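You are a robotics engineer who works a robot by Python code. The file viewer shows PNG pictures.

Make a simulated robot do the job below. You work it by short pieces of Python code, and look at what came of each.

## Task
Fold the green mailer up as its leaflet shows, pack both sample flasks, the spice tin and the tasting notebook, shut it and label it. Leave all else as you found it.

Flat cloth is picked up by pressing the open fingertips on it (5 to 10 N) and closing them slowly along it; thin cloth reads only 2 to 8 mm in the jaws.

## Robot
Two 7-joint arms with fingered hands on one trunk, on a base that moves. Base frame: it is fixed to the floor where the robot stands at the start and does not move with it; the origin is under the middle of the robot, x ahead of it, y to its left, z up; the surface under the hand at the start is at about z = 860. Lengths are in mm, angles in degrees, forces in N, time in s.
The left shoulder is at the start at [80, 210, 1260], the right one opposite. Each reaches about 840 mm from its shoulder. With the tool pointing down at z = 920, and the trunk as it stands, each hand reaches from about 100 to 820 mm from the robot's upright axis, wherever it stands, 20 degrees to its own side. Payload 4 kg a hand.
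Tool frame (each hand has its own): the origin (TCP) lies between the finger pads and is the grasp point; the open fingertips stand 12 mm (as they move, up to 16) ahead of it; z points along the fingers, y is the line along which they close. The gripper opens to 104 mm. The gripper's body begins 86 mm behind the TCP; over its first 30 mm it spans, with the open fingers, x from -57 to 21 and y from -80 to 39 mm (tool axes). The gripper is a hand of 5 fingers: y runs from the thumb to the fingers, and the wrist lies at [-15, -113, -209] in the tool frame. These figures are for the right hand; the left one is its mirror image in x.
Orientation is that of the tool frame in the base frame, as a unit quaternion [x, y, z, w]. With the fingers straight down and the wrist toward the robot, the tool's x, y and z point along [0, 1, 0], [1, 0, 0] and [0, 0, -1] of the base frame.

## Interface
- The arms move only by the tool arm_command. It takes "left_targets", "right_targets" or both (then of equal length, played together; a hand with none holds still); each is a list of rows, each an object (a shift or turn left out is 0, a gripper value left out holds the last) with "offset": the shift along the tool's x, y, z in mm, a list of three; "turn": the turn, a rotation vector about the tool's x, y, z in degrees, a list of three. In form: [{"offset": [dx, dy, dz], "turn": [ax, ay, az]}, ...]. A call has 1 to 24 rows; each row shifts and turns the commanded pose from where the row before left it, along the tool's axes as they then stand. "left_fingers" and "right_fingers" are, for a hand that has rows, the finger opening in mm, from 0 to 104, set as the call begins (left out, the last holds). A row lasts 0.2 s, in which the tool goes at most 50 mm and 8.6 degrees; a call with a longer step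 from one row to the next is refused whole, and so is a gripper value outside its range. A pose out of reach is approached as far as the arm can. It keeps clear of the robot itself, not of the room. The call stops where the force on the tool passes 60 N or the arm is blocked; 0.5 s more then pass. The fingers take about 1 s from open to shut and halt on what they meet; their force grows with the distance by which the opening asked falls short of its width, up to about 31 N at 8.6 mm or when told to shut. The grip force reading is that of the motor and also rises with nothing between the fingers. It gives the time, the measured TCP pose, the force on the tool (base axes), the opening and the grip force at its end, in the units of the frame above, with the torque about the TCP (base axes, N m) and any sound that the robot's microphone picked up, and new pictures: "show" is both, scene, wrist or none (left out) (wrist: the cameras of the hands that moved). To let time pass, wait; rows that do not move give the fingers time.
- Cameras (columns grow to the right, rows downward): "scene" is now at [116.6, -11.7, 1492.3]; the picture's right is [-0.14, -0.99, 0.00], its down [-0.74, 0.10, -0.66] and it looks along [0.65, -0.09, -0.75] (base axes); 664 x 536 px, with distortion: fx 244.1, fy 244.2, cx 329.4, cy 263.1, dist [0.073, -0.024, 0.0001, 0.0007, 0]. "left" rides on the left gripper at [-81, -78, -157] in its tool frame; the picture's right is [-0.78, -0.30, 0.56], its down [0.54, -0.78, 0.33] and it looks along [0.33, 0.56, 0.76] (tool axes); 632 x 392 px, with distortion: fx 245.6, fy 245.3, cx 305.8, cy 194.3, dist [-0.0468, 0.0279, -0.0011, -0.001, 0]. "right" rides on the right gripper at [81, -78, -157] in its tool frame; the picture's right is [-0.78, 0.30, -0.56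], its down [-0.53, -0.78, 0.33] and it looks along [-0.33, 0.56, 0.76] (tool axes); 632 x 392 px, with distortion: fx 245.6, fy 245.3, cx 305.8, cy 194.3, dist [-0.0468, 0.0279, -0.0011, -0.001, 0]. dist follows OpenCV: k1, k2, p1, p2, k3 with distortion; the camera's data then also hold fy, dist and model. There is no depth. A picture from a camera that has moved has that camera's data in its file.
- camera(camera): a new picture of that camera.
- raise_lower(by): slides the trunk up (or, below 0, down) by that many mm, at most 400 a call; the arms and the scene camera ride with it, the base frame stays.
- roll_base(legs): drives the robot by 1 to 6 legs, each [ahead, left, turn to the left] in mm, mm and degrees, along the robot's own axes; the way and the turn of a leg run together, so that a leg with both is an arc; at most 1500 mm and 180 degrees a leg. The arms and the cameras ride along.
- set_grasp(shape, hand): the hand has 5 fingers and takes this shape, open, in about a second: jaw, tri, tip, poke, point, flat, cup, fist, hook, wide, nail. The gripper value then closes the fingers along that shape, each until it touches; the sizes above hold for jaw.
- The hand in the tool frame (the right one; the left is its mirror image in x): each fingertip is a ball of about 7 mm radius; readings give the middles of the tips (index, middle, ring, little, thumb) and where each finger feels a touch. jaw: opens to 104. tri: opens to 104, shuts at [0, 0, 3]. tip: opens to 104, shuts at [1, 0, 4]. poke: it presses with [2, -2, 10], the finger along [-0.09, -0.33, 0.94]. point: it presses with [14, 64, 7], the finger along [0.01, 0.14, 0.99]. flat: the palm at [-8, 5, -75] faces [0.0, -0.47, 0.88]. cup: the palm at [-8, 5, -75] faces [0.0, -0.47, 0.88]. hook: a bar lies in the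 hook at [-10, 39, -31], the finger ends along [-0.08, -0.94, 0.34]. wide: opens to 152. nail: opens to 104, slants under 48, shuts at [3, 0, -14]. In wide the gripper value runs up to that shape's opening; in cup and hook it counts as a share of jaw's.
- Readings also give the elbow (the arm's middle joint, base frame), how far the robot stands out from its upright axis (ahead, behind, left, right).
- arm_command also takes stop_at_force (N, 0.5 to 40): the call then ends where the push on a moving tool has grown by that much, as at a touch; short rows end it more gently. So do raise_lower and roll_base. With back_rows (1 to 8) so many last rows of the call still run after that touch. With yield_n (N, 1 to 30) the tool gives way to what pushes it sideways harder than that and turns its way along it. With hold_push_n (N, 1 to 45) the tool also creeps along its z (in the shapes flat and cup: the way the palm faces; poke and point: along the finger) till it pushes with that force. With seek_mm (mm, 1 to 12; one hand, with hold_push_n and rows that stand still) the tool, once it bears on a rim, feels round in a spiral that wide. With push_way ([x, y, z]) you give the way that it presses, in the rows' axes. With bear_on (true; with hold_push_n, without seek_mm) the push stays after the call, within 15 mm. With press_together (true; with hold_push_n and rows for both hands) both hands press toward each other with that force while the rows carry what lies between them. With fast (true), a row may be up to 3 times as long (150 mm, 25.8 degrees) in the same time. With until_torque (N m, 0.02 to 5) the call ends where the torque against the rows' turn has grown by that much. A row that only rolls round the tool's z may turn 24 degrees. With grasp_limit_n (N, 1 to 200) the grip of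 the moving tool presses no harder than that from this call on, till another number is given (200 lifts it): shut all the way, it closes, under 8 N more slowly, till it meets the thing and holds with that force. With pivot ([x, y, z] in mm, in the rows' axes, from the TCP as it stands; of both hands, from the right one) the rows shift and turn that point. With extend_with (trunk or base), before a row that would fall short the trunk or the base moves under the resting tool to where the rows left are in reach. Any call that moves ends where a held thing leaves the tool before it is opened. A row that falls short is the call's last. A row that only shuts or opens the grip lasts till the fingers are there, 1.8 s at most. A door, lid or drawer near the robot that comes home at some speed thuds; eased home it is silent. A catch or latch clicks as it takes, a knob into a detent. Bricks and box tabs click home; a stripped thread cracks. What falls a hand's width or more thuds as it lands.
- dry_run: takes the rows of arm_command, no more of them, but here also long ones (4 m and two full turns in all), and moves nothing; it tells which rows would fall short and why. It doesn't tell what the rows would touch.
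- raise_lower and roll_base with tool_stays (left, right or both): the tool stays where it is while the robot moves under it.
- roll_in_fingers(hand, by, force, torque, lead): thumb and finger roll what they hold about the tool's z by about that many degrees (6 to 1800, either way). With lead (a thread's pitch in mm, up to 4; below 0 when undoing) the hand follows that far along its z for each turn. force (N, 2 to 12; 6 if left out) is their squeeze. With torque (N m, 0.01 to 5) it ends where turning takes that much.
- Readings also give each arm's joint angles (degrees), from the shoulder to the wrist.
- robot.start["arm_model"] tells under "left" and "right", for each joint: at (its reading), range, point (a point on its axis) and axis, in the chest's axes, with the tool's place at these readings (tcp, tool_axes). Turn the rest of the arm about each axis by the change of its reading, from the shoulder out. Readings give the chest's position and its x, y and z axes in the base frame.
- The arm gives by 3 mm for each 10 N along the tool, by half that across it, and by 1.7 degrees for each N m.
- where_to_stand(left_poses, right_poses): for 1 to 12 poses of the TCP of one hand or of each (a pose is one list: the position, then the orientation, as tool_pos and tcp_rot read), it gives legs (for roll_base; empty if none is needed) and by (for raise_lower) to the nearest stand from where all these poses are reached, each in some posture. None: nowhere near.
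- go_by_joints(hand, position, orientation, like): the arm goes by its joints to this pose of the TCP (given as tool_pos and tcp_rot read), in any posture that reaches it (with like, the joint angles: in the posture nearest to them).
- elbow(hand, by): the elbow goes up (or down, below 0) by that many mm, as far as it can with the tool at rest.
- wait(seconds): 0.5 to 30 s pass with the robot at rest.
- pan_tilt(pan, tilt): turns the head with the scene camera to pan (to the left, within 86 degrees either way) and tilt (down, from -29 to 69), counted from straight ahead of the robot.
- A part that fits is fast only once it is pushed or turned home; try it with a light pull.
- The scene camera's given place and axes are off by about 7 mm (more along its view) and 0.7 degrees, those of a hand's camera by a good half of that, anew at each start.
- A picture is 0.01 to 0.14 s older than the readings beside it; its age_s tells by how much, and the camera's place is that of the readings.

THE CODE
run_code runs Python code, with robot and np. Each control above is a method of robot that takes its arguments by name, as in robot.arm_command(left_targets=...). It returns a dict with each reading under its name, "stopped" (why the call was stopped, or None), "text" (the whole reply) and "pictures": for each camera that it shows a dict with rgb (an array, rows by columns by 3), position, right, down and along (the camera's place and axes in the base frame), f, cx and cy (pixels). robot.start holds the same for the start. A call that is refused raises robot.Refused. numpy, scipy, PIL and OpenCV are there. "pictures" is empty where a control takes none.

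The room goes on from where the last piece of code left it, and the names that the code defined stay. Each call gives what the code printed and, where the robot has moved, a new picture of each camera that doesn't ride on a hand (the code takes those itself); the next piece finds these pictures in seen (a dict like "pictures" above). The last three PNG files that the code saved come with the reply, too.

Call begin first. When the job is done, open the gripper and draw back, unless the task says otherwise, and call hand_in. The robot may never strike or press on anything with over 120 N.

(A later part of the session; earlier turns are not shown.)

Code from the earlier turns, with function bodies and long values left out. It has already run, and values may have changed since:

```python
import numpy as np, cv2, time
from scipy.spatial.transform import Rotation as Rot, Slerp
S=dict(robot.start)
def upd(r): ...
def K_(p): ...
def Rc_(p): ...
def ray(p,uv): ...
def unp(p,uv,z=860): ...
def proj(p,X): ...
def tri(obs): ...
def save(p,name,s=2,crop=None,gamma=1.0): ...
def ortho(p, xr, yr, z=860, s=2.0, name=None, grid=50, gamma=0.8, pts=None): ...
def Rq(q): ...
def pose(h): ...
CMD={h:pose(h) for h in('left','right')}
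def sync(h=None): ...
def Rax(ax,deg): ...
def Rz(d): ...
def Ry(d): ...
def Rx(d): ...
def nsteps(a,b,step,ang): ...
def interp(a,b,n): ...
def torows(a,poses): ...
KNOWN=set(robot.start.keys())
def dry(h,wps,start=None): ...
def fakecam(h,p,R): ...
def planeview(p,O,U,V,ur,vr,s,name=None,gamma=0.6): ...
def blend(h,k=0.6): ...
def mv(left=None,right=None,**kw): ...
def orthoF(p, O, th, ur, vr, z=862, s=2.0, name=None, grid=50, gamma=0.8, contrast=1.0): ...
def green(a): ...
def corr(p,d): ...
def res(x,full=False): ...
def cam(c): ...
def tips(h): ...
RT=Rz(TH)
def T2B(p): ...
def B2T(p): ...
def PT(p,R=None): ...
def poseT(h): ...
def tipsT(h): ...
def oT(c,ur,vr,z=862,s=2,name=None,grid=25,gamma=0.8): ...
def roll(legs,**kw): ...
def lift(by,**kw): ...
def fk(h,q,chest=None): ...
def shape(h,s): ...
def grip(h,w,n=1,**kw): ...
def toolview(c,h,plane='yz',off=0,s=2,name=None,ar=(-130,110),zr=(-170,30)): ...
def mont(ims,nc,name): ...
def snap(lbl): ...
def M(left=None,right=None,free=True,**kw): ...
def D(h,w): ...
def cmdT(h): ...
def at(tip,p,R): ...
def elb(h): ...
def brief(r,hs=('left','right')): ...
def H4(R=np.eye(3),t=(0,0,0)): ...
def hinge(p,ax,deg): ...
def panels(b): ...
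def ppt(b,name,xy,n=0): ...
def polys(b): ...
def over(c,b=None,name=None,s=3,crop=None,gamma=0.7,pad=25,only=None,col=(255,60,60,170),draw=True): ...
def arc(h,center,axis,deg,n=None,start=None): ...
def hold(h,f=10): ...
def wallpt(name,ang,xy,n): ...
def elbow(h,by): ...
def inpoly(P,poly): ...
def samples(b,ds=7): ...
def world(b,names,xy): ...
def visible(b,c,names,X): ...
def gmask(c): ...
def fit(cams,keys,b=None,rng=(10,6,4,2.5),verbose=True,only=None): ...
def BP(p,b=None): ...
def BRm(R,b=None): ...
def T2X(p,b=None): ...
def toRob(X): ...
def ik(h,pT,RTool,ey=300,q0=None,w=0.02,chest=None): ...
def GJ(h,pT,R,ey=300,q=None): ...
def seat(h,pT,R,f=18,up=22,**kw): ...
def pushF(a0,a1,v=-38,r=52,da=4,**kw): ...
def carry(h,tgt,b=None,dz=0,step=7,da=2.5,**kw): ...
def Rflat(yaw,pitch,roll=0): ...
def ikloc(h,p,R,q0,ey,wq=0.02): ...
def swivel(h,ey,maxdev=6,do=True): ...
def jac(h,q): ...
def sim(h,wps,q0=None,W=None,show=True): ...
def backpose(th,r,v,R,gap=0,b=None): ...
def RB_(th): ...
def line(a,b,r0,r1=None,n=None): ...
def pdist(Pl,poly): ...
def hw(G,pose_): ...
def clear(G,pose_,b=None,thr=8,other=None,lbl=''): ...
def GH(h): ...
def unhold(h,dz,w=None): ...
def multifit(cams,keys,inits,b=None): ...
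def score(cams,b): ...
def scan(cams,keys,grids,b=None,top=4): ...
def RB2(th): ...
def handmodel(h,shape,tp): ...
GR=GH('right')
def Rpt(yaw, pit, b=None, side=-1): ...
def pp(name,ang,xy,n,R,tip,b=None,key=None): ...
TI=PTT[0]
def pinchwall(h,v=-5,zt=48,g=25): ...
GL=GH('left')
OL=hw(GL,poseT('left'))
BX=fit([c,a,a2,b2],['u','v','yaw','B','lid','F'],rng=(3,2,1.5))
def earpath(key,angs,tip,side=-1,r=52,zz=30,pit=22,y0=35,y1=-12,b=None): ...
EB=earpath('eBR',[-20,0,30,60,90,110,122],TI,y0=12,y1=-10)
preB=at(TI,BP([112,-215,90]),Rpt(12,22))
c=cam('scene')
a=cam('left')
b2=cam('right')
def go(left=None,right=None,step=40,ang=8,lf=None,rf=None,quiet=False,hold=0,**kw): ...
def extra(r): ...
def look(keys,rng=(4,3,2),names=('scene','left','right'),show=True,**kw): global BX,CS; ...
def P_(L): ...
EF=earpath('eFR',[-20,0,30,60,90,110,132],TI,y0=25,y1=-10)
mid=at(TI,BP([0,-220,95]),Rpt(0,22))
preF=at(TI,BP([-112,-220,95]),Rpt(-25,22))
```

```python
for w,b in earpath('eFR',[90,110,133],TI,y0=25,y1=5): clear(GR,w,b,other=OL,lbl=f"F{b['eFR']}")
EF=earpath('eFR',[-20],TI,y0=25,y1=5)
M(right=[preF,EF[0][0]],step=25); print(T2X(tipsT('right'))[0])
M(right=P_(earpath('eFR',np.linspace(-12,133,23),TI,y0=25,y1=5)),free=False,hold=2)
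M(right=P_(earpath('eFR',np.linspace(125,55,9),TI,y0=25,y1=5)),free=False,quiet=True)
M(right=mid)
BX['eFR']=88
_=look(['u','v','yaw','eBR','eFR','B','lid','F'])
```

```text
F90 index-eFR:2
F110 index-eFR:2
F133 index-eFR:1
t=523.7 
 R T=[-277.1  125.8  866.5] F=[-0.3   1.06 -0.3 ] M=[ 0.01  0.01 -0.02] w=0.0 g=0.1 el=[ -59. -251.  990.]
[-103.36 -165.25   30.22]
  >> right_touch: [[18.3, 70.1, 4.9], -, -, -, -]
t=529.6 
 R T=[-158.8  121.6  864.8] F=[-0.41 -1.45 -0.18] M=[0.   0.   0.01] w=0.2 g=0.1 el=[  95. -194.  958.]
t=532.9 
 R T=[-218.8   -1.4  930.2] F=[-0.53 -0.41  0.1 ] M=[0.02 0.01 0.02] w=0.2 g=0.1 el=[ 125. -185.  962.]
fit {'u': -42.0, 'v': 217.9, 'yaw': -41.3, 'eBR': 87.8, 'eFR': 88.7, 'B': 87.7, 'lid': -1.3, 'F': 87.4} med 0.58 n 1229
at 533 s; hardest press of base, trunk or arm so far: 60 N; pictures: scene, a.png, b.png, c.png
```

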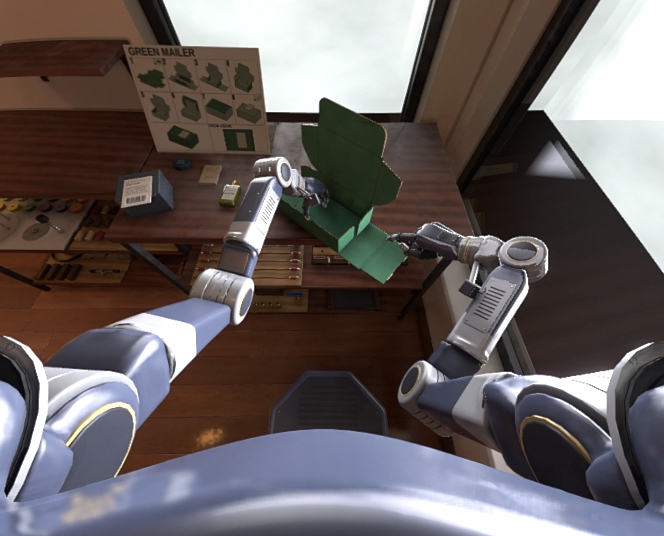

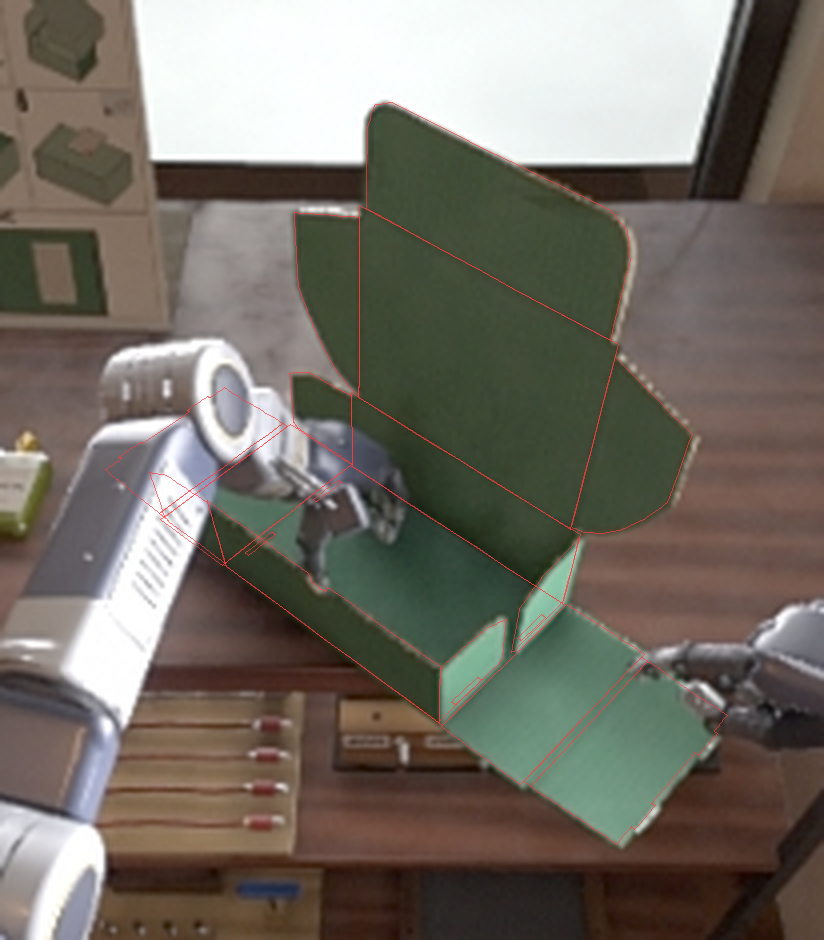

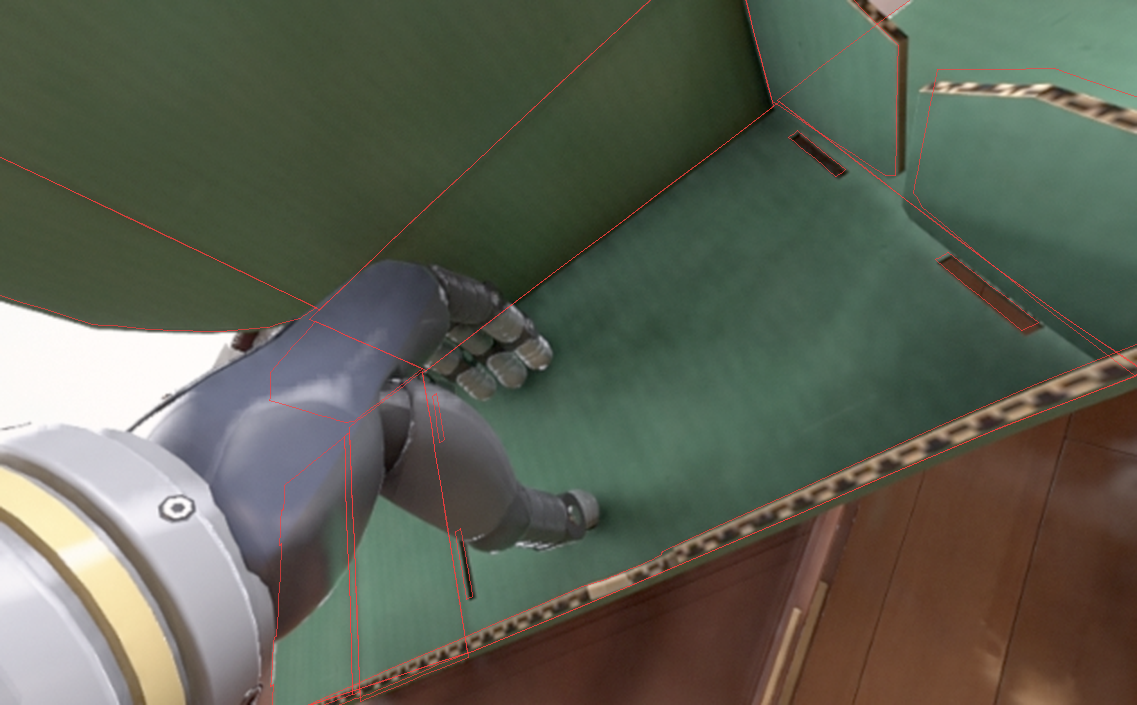

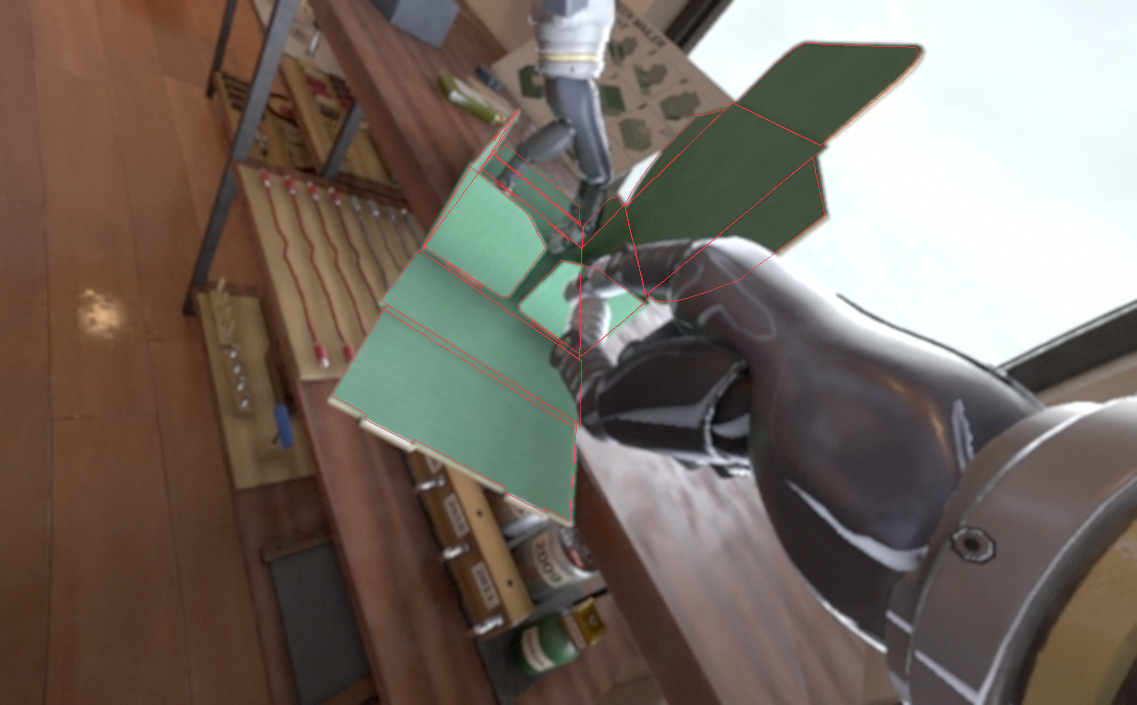

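```python
def jawtips(w,h='right'):
    y=w/2+7.3; T=np.array([[6.3,y,4],[-11,y,4],[-27.8,y+0.5,0],[-43,y+2.5,-12-7*w/104],[0,-y-0.5,2.7]])
    if h=='left': T[:,0]*=-1
    return T
def SP(s,z,bu,side,b=None): return BP([bu,side*(118.5+s),z],b)
def rollpose(phi,w,st=10,zt=37,bu=-10,side=-1,b=None,yaw=0):
    R=Rpt(yaw,90-phi,b,side); return at(jawtips(w)[4],SP(st,zt,bu,side,b),R)
def liftpose(th,r=130,w=82,phi=20,bu=-10,side=-1,b=None,off=9):
    R=Rpt(0,90-phi,b,side); t=np.radians(th); s=r*np.cos(t)+off*np.sin(t); z=1+r*np.sin(t)-off*np.cos(t)
    tp=jawtips(w)[0].copy(); tp[0]=0
    return at(tp,SP(s,z,bu,side,b),R)
RP=np.array([[20,82,33],[40,77,66],[55,70,89],[70,60,113],[80,47,132],[88,30,153],[90,9,180.]])
for th in(-12,0,30,60,85):
    b=dict(BX);b['sR']=max(th,0); clear(handmodel('right','jaw',jawtips(82)),liftpose(th),b,other=OL,lbl=f'A{th}')
for phi,w,tot in RP:
    b=dict(BX);b.update(sR=90,pR=min(tot*0.6,90),iR=tot-min(tot*0.6,90)); clear(handmodel('right','jaw',jawtips(w)),rollpose(phi,w),b,other=OL,lbl=f'R{phi}')
    clear(GL,poseT('left'),b,thr=8,lbl='     L')
pre1=liftpose(20,r=215); pre2=liftpose(-12,r=215)
o=sim('right',[pre1,pre2]+[liftpose(t) for t in(-12,0,30,60,85)]+[rollpose(p,w) for p,w,t in RP])
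print([np.round(toRob(fk('right',q)[2][5])) for q in o[:3]])
```

```text
A-12 index-iR:4 middle-iR:-4 ring-iR:2
A0 index-iR:-9 middle-iR:-8 ring-iR:-7 little-iR:-8
A30 index-iR:-2 middle-iR:-5 ring-iR:-2 little-iR:2
A60 index-iR:1 middle-iR:1 ring-iR:3
A85 index-iR:1 middle-iR:1 ring-iR:4
R20.0 index-iR:-2 middle-iR:-2 ring-iR:2 thumb-eFR:2 thumb-sR:1
     L index-base:0 index-table:3 middle-base:2 middle-table:4 ring-base:4 ring-table:7 thumb-base:0 thumb-table:2
R40.0 index-iR:-4 middle-iR:-4 ring-iR:0 thumb-eFR:2 thumb-sR:1
     L index-base:0 index-table:3 middle-base:2 middle-table:4 ring-base:4 ring-table:7 thumb-base:0 thumb-table:2
R55.0 index-iR:-5 middle-iR:-5 ring-iR:-1 thumb-eFR:2 thumb-sR:1
     L index-base:0 index-table:3 middle-base:2 middle-table:4 ring-base:4 ring-table:7 thumb-base:0 thumb-table:2
R70.0 index-iR:-3 middle-iR:-3 ring-iR:1 thumb-eFR:2 thumb-sR:1
     L index-base:0 index-table:3 middle-base:2 middle-table:4 ring-base:4 ring-table:7 thumb-base:0 thumb-table:2
R80.0 index-iR:-1 middle-iR:-1 ring-iR:2 thumb-eFR:2 thumb-sR:1
     L index-base:0 index-table:3 middle-base:2 middle-table:4 ring-base:4 ring-table:7 thumb-base:0 thumb-table:2
R88.0 index-iR:-0 middle-iR:-0 ring-iR:2 thumb-eFR:2 thumb-sR:1
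     L index-base:0 index-table:3 middle-base:2 middle-table:4 ring-base:4 ring-table:7 thumb-base:0 thumb-table:2
R90.0 index-eFR:4 index-sR:6 index-iR:-0 middle-eFR:6 middle-eBR:6 middle-sR:6 middle-iR:-0 ring-eBR:5 ring-sR:6 ring-iR:0 little-eBR:7 little-iR:2 thumb-eFR:2 thumb-sR:1 thumb-iR:7
     L index-base:0 index-table:3 middle-base:2 middle-table:4 ring-base:4 ring-table:7 thumb-base:0 thumb-table:2
  sim [   2.    7.   58.   60.   93. -111. -112.] el [ 101. -195.  960.] err 0.0
  sim [  51.   27.   43.    1.   47. -110. -150.] el [ 166. -299.  986.] err 0.8
  sim [  16.   21.   57.   20.   66. -106. -142.] el [ 177. -223.  976.] err 0.0
  sim [   3.   17.   62.   35.   76. -107. -132.] el [ 157. -197.  970.] err 0.0
  sim [ -22.    9.   68.   58.   96.  -98. -117.] el [ 106. -179.  962.] err 0.0
  sim [ -35.    6.   66.   70.  104.  -85. -110.] el [  87. -182.  960.] err 0.0
  sim [ -37.   11.   64.   71.  101.  -78. -109.] el [ 104. -168.  963.] err 0.0
  sim [ -37.   17.   62.   66.   97.  -75. -112.] el [ 128. -151.  969.] err 0.0
  sim [-37.  17.  55.  79.  74. -66. -90.] el [ 128. -153.  969.] err 0.0
  sim [-35.  21.  50.  83.  51. -68. -74.] el [ 147. -144.  975.] err 0.0
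  sim [-33.  27.  44.  83.  31. -74. -63.] el [ 174. -131.  986.] err 0.0
  sim [-32.  31.  41.  81.  19. -79. -57.] el [ 192. -124.  996.] err 0.0
  sim [-31.  35.  38.  79.  11. -83. -54.] el [ 205. -119. 1004.] err 0.0
  sim [-31.  34.  37.  80.   9. -85. -53.] el [ 205. -121. 1003.] err 0.0
[array([ 252., -429.,  847.]), array([ 249., -431.,  729.]), array([ 305., -369.,  746.])]
at 533 s; hardest press of base, trunk or arm so far: 60 N; pictures: none, as the robot has not moved
```

```python
def liftpose(th,r=130,w=82,phi=20,bu=-10,side=-1,b=None,off=9,yaw=None):
    if yaw is None: yaw=np.interp(th,[0,55],[25,0])*side
    R=Rpt(yaw,90-phi,b,side); t=np.radians(th); s=r*np.cos(t)+off*np.sin(t); z=1+r*np.sin(t)-off*np.cos(t)
    tp=jawtips(w)[0].copy(); tp[0]=0
    return at(tp,SP(s,z,bu,side,b),R)
M(right=at(TI,BP([-10,-300,130]),Rpt(-20,30)),quiet=True)
shape('right','jaw'); grip('right',82)
GR=GH('right')
pre=[liftpose(25,r=205,yaw=-25),liftpose(-10,r=195),liftpose(-16,r=135)]
for w in pre: clear(GR,w)
o=sim('right',pre+[liftpose(t) for t in(0,30,60,85)])
print([np.round(toRob(fk('right',q)[2][5])) for q in o[:4]])
M(right=pre[:2],step=25); print(S['stands out'])
M(right=pre[2],step=15); print(T2X(tipsT('right')))
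_=look([],names=('scene','right'))
```

```text
middle-iR:5
  sim [  10.  -19.   21.   80.  129.  -71. -128.] el [ -39. -181.  982.] err 0.0
  sim [  11.   -4.   30.   42.  121.  -90. -145.] el [  42. -193.  960.] err 0.0
  sim [   5.   -2.   19.   40.  134.  -81. -152.] el [  49. -201.  959.] err 0.0
  sim [   4.   -8.   17.   54.  137.  -74. -147.] el [  16. -200.  964.] err 0.0
  sim [   2.   -5.   24.   67.  119.  -78. -125.] el [  30. -200.  962.] err 0.0
  sim [   1.    3.   25.   70.  109.  -81. -111.] el [  76. -202.  958.] err 0.0
  sim [  -4.    6.   21.   71.  111.  -72. -110.] el [  90. -202.  959.] err 0.0
[array([ 191., -332.,  860.]), array([ 191., -333.,  739.]), array([ 233., -285.,  736.]), array([ 231., -287.,  773.])]
t=538.8 
 R T=[-271.9  -16.1  773.2] F=[ 0.29  0.06 -0.2 ] M=[ 0.    0.   -0.01] w=83.5 g=0.1 el=[  45. -192.  960.]
[724.0, 270.0, 278.0, 391.0]
t=540.4 
 R T=[-230.4   30.7  769.2] F=[-1.15  0.19  0.3 ] M=[-0.01  0.03 -0.01] w=83.5 g=0.0 el=[  52. -201.  958.]
[[ -14.89 -243.75  -46.95]
 [   0.96 -251.64  -46.88]
 [  14.41 -262.05  -46.24]
 [  22.21 -281.43  -40.58]
 [ -24.56 -277.9  -138.09]]
at 540 s; hardest press of base, trunk or arm so far: 60 N; pictures: scene, a.png, b.png
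```

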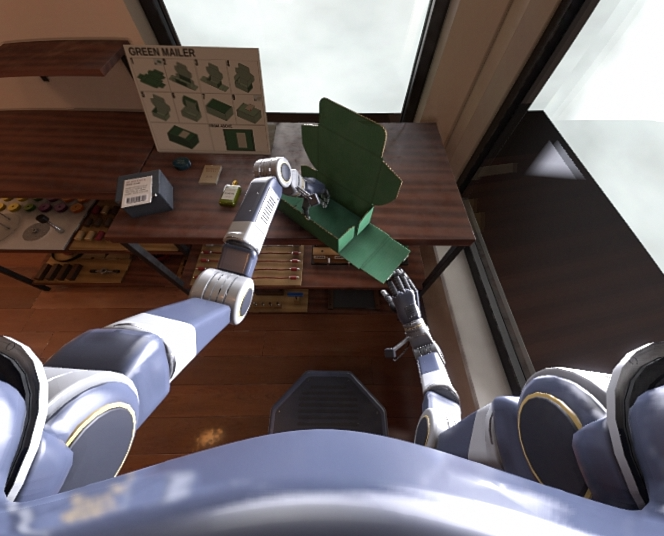

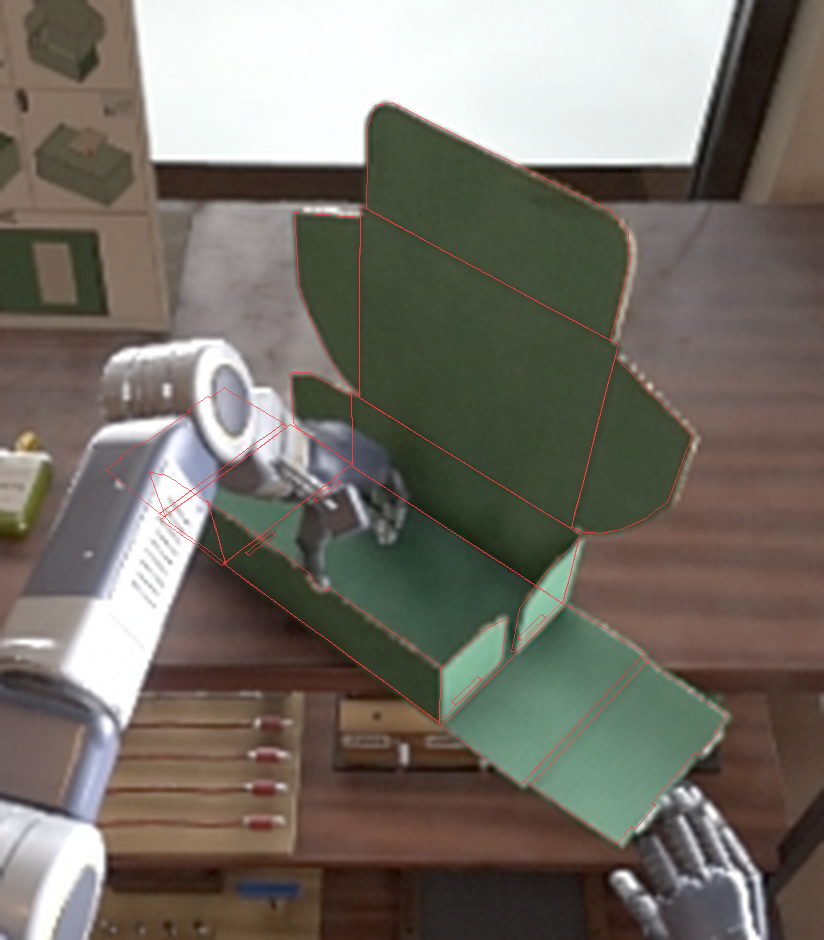

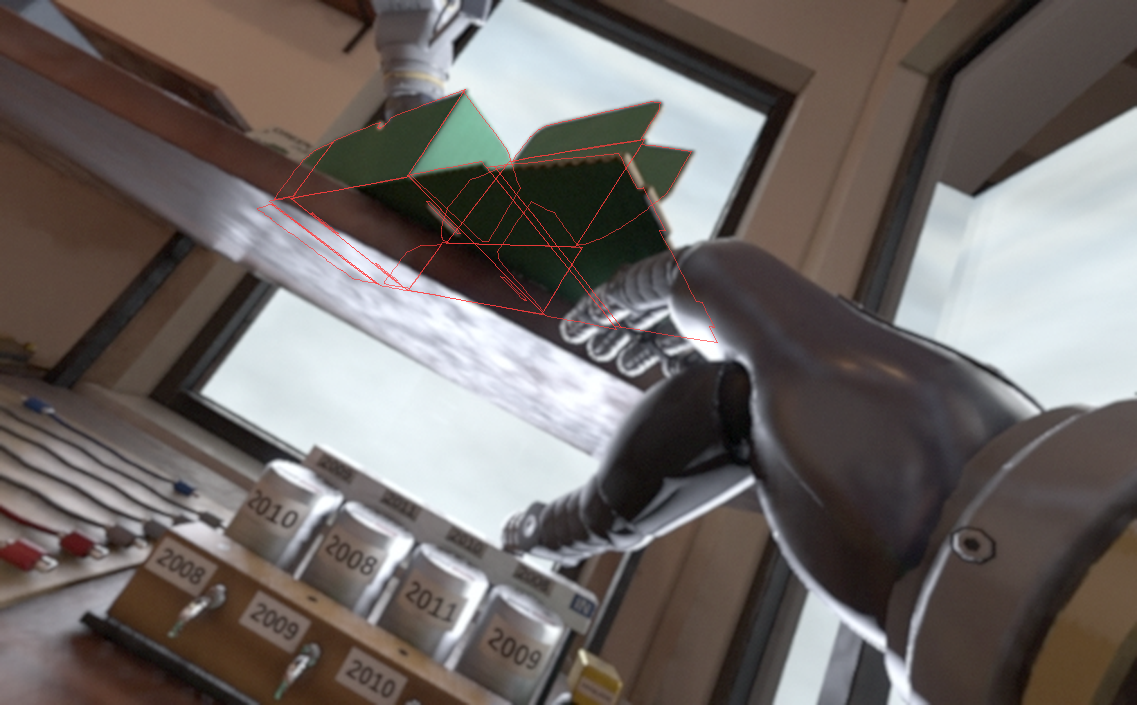

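```python
r=M(right=[liftpose(t,r=126) for t in np.linspace(-12,45,16)],free=False,hold=1)
r=M(right=[liftpose(t,r=np.interp(t,[45,88],[126,131])) for t in np.linspace(48,88,12)],free=False,hold=2)
print(T2X(tipsT('right')))
BX.update(sR=82,pR=8,iR=8)
_=look(['sR','pR','iR'],rng=(8,5,3))
```

```text
>> right_touch: [[10.3, 52.2, 11.2], [-10.8, 65.1, -5.1], -, -, -]
t=544.2 
 R T=[-205.3   49.5  901. ] F=[-0.54  0.71 -0.1 ] M=[-0.01 -0.03  0.01] w=84.2 g=0.1 el=[  54. -199.  961.]
  >> right_touch: [-, [-6.6, 48.9, 12.2], -, -, -]
t=547.3 
 R T=[-151.4  109.8  947.6] F=[-0.31 -0.86 -0.55] M=[ 0.04 -0.02 -0.02] w=83.6 g=0.1 el=[  90. -205.  958.]
[[ -16.86 -133.15  131.13]
 [  -0.06 -133.26  131.42]
 [  17.23 -137.03  132.19]
 [  32.53 -151.26  137.84]
 [ -11.24 -167.86   40.3 ]]
fit {'sR': 81.8, 'pR': -1.1, 'iR': 16.6} med 0.75 n 1021
at 547 s; hardest press of base, trunk or arm so far: 60 N; pictures: scene, a.png, b.png, c.png
```

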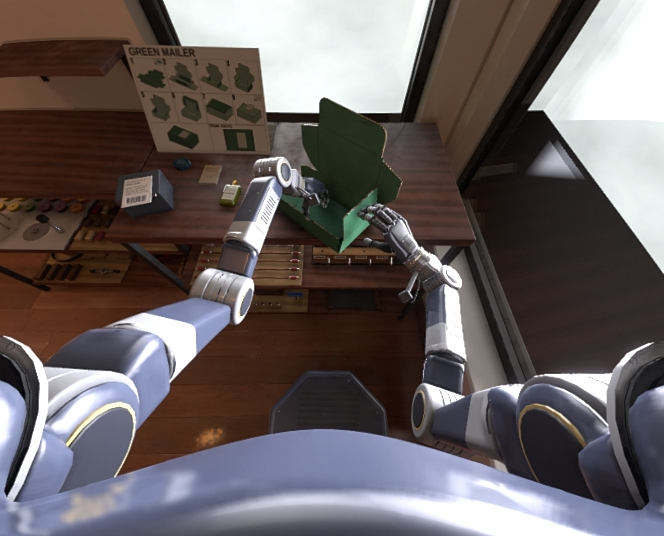

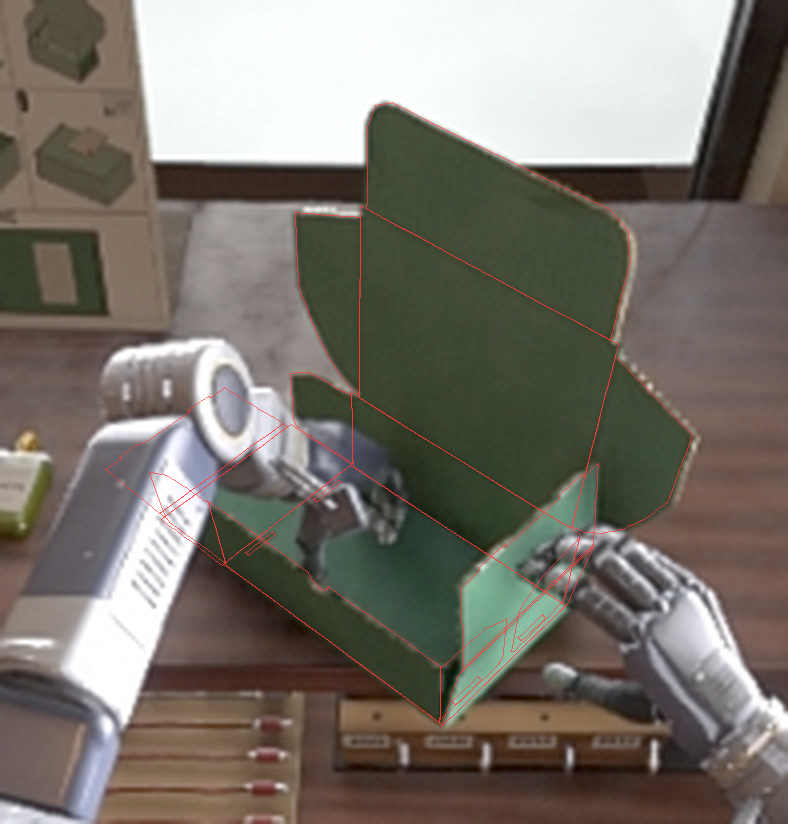

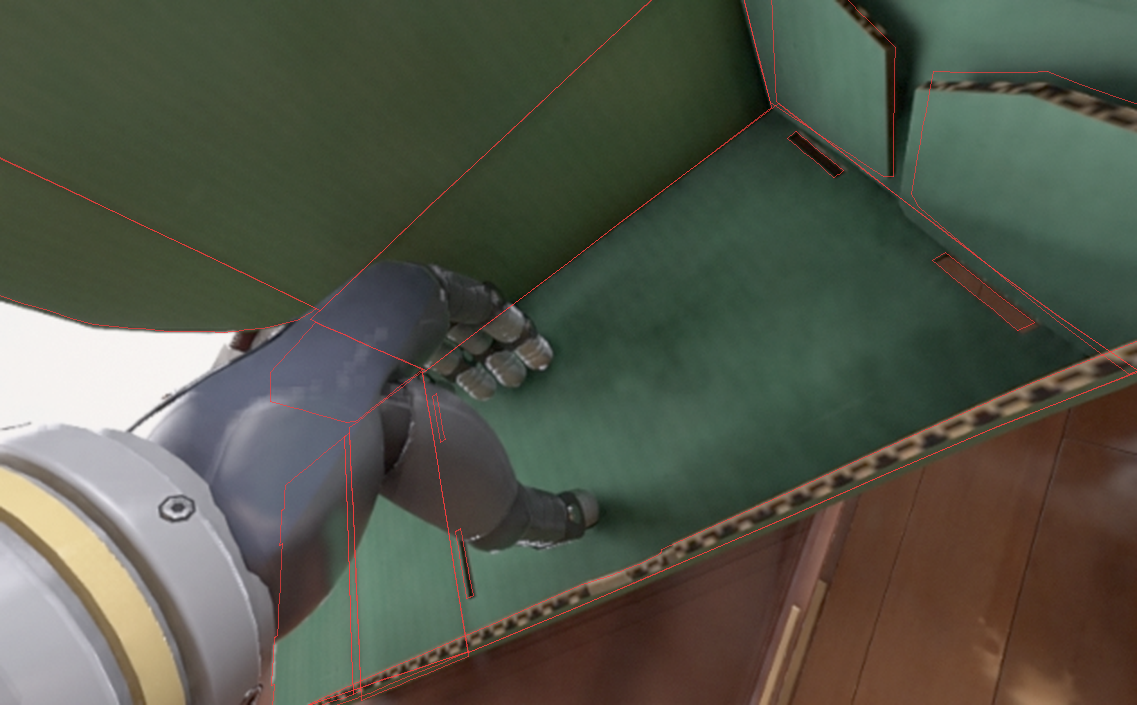

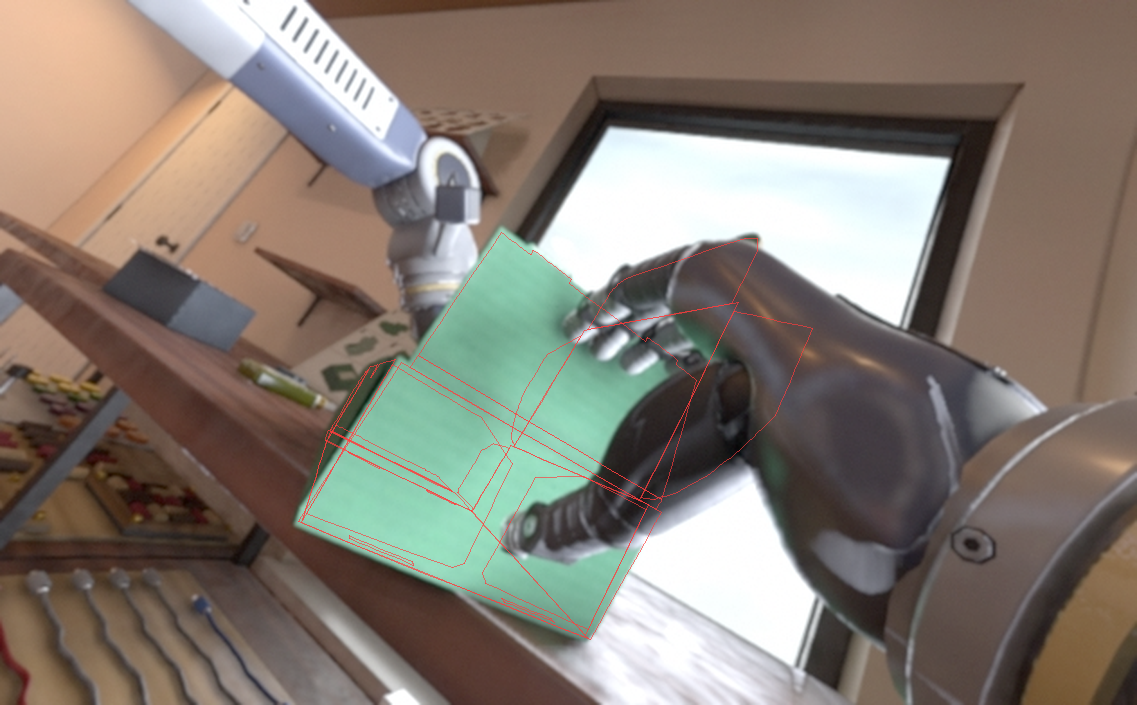

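```python
def rollstep(h,phi,w,side,quiet=True,rows=3,**kw):
    p,R=rollpose(phi,w,st=np.interp(phi,[20,60,90],[12.5,11.5,10]),side=side,bu=-10)
    r=M(**{h:(p,R),('lf' if h=='left' else 'rf'):float(w)},free=False,step=6,ang=3,quiet=True,**kw)
    F=np.array(r[h+'_wrist_force'])@RT@Rz(BX['yaw']); print(f"phi {phi:.0f} w {w:.0f}->{r[h+'_width']} g {r[h+'_grasp_force']} F(box) {np.round(F,1)}",T2X(tipsT(h))[[1,4]].round().tolist())
    return r
grip('right',82,grasp_limit_n=12)
for phi,w in[(20,82),(30,82),(40,78),(48,74),(55,70)]:
    r=rollstep('right',phi,w,-1)
    if r['stopped']: break
BX.update(sR=90,pR=50,iR=42)
_=look(['sR','pR','iR'],rng=(8,5,3))
```

```text
>> right_touch: [-, [-7.4, 49.0, 12.0], -, -, -]
  >> right_touch: [-, [-8.8, 49.3, 11.6], -, -, -]
phi 20 w 82->83.1 g 0.0 F(box) [ 0.8 -1.5  0.1] [[1.0, -97.0, 129.0], [-10.0, -132.0, 37.0]]
  >> right_touch: [-, [-10.2, 51.3, 12.5], -, -, -]
phi 30 w 82->84.4 g 0.1 F(box) [-0.7 -1.4  0.6] [[3.0, -83.0, 124.0], [-10.0, -132.0, 39.0]]
  >> right_touch: [[6.4, 40.6, 9.4], -, -, -, [1.3, -37.6, 9.7]]
phi 40 w 78->72.6 g 1.6 F(box) [-1.7 -2.3  1.2] [[4.0, -72.0, 109.0], [-8.0, -128.0, 43.0]]
  >> right_touch: [-, [-11.8, 45.6, 12.1], -, -, -]
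phi 48 w 74->75.2 g 0.0 F(box) [0.6 0.  1. ] [[1.0, -62.0, 97.0], [-10.0, -129.0, 37.0]]
  >> right_touch: [[6.3, 34.1, 9.0], [-11.9, 38.4, 10.3], -, -, [-0.4, -34.1, 6.5]]
phi 55 w 70->64.7 g 2.7 F(box) [-0.5 -0.8  0.5] [[2.0, -63.0, 85.0], [-8.0, -128.0, 40.0]]
fit {'sR': 88.9, 'pR': 81.6, 'iR': 6.5} med 0.8 n 1062
at 554 s; hardest press of base, trunk or arm so far: 60 N; pictures: scene, a.png, b.png, c.png
```

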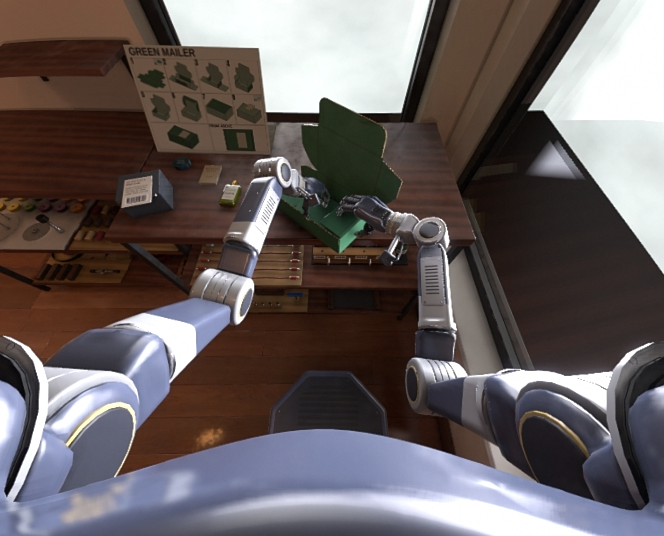

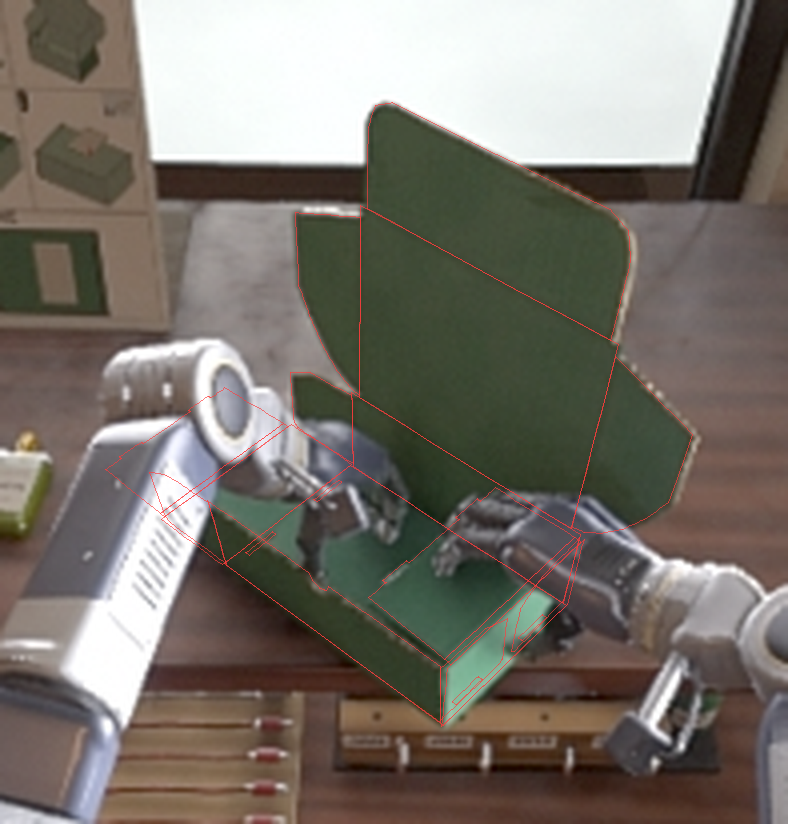

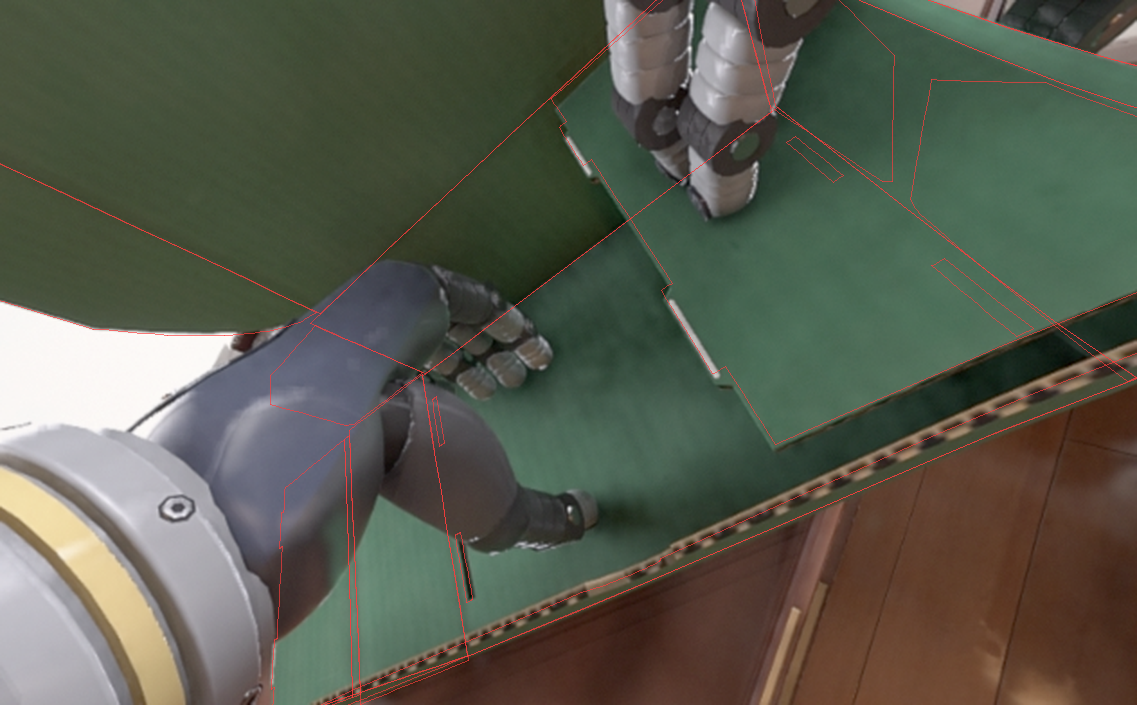

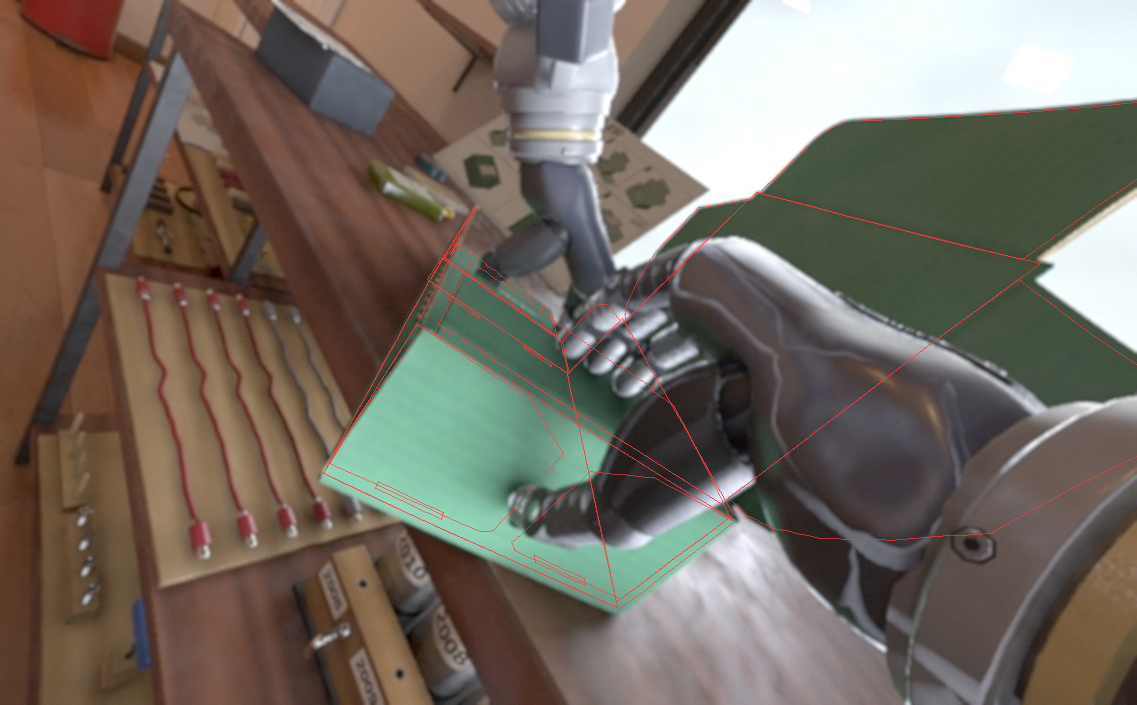

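```python
for phi,w in[(62,65),(70,60),(76,54),(81,47),(85,40),(88,32)]:
    r=rollstep('right',phi,w,-1)
    if r['stopped']: break
BX.update(sR=90,pR=90,iR=62)
_=look(['sR','pR','iR'],rng=(8,5,3))
```

```text
>> right_touch: [[5.6, 35.0, 8.6], -, [-27.2, 32.9, 3.9], -, -]
phi 62 w 65->65.0 g 0.1 F(box) [ 0.5 -0.7  2. ] [[3.0, -59.0, 75.0], [-9.0, -129.0, 38.0]]
  >> right_touch: [[6.0, 29.8, 7.9], -, -, -, [0.1, -28.5, 4.6]]
phi 70 w 60->54.8 g 1.7 F(box) [ 0.  -3.1  1.3] [[2.0, -60.0, 61.0], [-9.0, -126.0, 38.0]]
  >> right_touch: [[6.4, 29.5, 8.0], -, -, -, -]
phi 76 w 54->54.7 g 0.1 F(box) [ 0.2 -0.3  1.5] [[0.0, -60.0, 53.0], [-11.0, -128.0, 39.0]]
  >> right_touch: [[5.8, 26.2, 7.9], -, [-27.2, 22.1, 5.5], -, [0.7, -24.0, 4.2]]
phi 81 w 47->46.0 g 5.0 F(box) [-0.6 -0.8  0.1] [[1.0, -67.0, 47.0], [-10.0, -127.0, 38.0]]
  >> right_touch: [[6.6, 18.9, 5.5], -, -, -, [0.4, -19.3, 2.8]]
phi 85 w 40->36.8 g 4.2 F(box) [-0.9 -2.4 -0.1] [[-1.0, -77.0, 42.0], [-10.0, -127.0, 39.0]]
  >> right_touch: [[6.3, 16.0, 5.6], -, -, -, [-0.1, -14.4, 2.2]]
phi 88 w 32->32.2 g 7.4 F(box) [-0.1 -4.2  0.8] [[2.0, -85.0, 38.0], [-8.0, -128.0, 38.0]]
fit {'sR': 90.0, 'pR': 157.6, 'iR': -8.4} med 0.9 n 1023
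at 560 s; hardest press of base, trunk or arm so far: 60 N; pictures: scene, a.png, b.png, c.png
```

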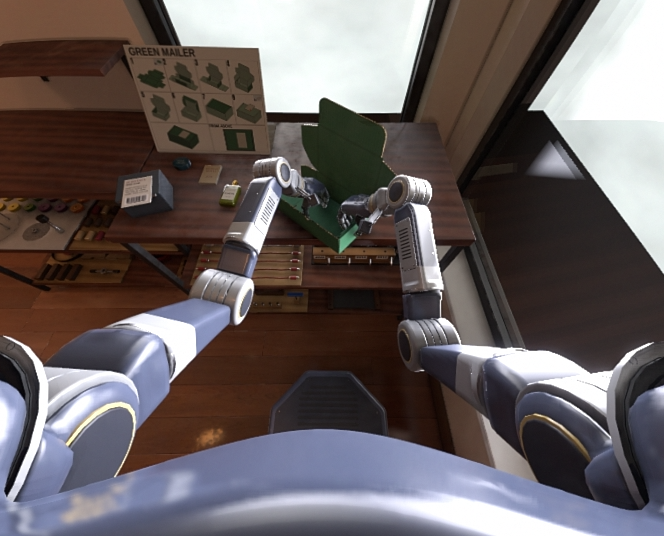

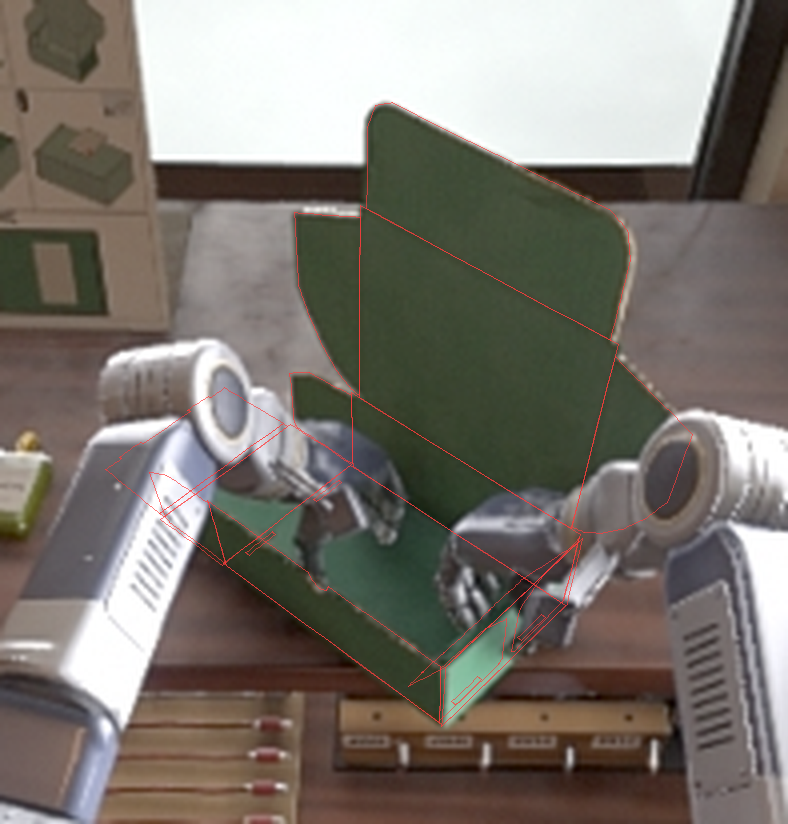

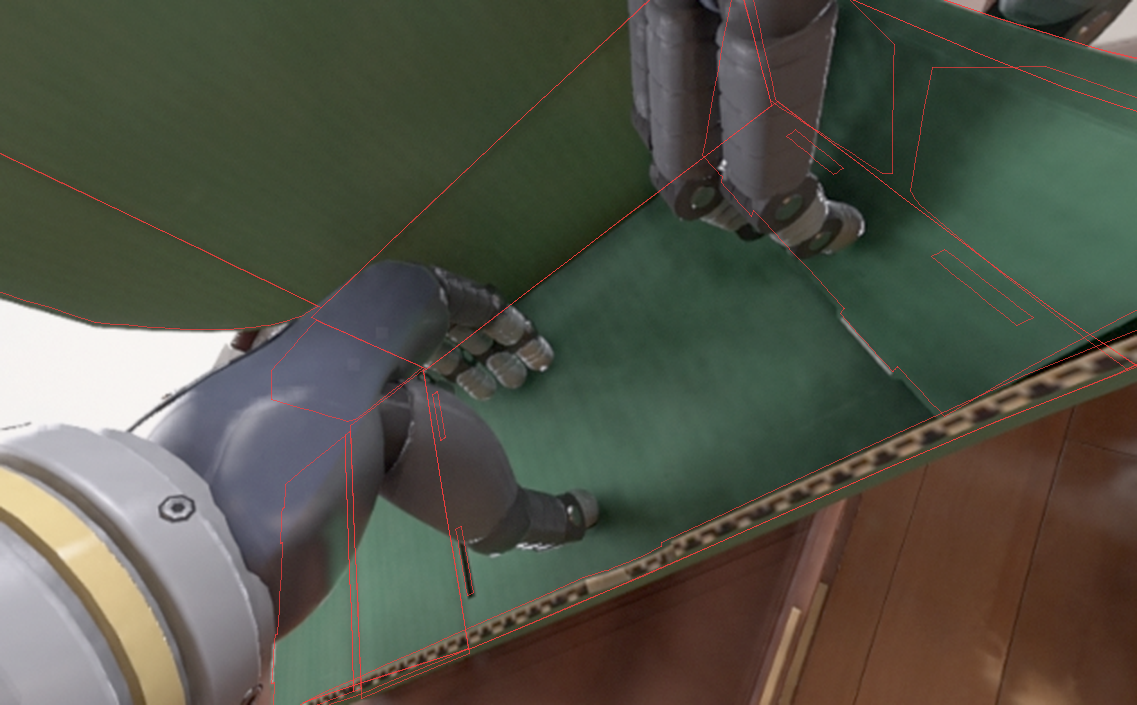

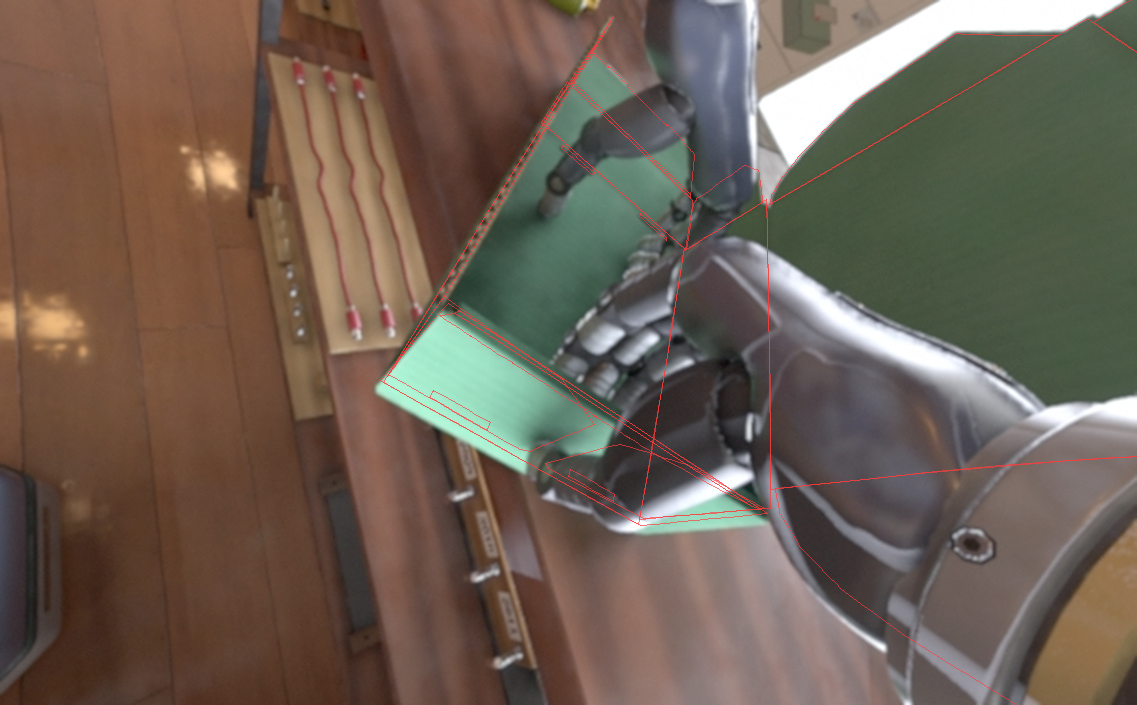

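```python
def squeeze(h,side,w,st=10.5,zt=34,wc=None,**kw):
    p,R=rollpose(90,w,st=st,zt=zt,side=side,bu=-10)
    r=M(**{h:(p,R),('lf' if h=='left' else 'rf'):float(w if wc is None else wc)},free=False,step=4,ang=3,quiet=True,hold=1,**kw)
    F=np.array(r[h+'_wrist_force'])@RT@Rz(BX['yaw']); print(f"w {w:.0f}->{r[h+'_width']} g {r[h+'_grasp_force']} F(box) {np.round(F,1)}",T2X(tipsT(h))[[0,1,4]].round().tolist())
    return r
for w in(25,18,12):
    r=squeeze('right',-1,w,grasp_limit_n=25)
r=squeeze('right',-1,8,wc=0,grasp_limit_n=200)
print([l for l in r['text'].split('\n') if 'sound' in l or 'click' in l])
BX.update(sR=90,pR=90,iR=88)
_=look([])
```

```text
>> right_touch: [[5.9, 12.5, 5.3], -, -, -, [0.7, -12.1, 2.0]]
w 25->24.7 g 3.6 F(box) [-1.  -3.8  4.3] [[-15.0, -94.0, 36.0], [0.0, -92.0, 37.0], [-10.0, -128.0, 38.0]]
  >> right_touch: [[5.0, 11.8, 5.8], [-10.1, 13.7, 5.5], [-27.4, 11.3, 1.3], -, [0.5, -9.1, 2.4]]
w 18->21.2 g 17.7 F(box) [ 1.  -1.3  4. ] [[-16.0, -95.0, 37.0], [0.0, -94.0, 37.0], [-10.0, -127.0, 38.0]]
  >> right_touch: [[5.6, 13.2, 4.8], [-12.0, 12.2, 4.6], [-26.8, 11.9, 0.1], -, [-0.7, -9.6, 2.0]]
w 12->19.7 g 24.7 F(box) [2.5 3.7 2.9] [[-15.0, -96.0, 38.0], [1.0, -95.0, 38.0], [-11.0, -127.0, 38.0]]
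  >> right_touch: [[9.8, 11.7, 4.3], [-10.5, 10.3, 4.0], [-26.6, 10.2, 0.2], -, [1.3, -8.6, 2.1]]
w 8->15.7 g 30.9 F(box) [1.8 3.6 2.4] [[-20.0, -100.0, 37.0], [1.0, -100.0, 37.0], [-11.0, -126.0, 38.0]]
[]
at 564 s; hardest press of base, trunk or arm so far: 60 N; pictures: scene, a.png, b.png, c.png
```

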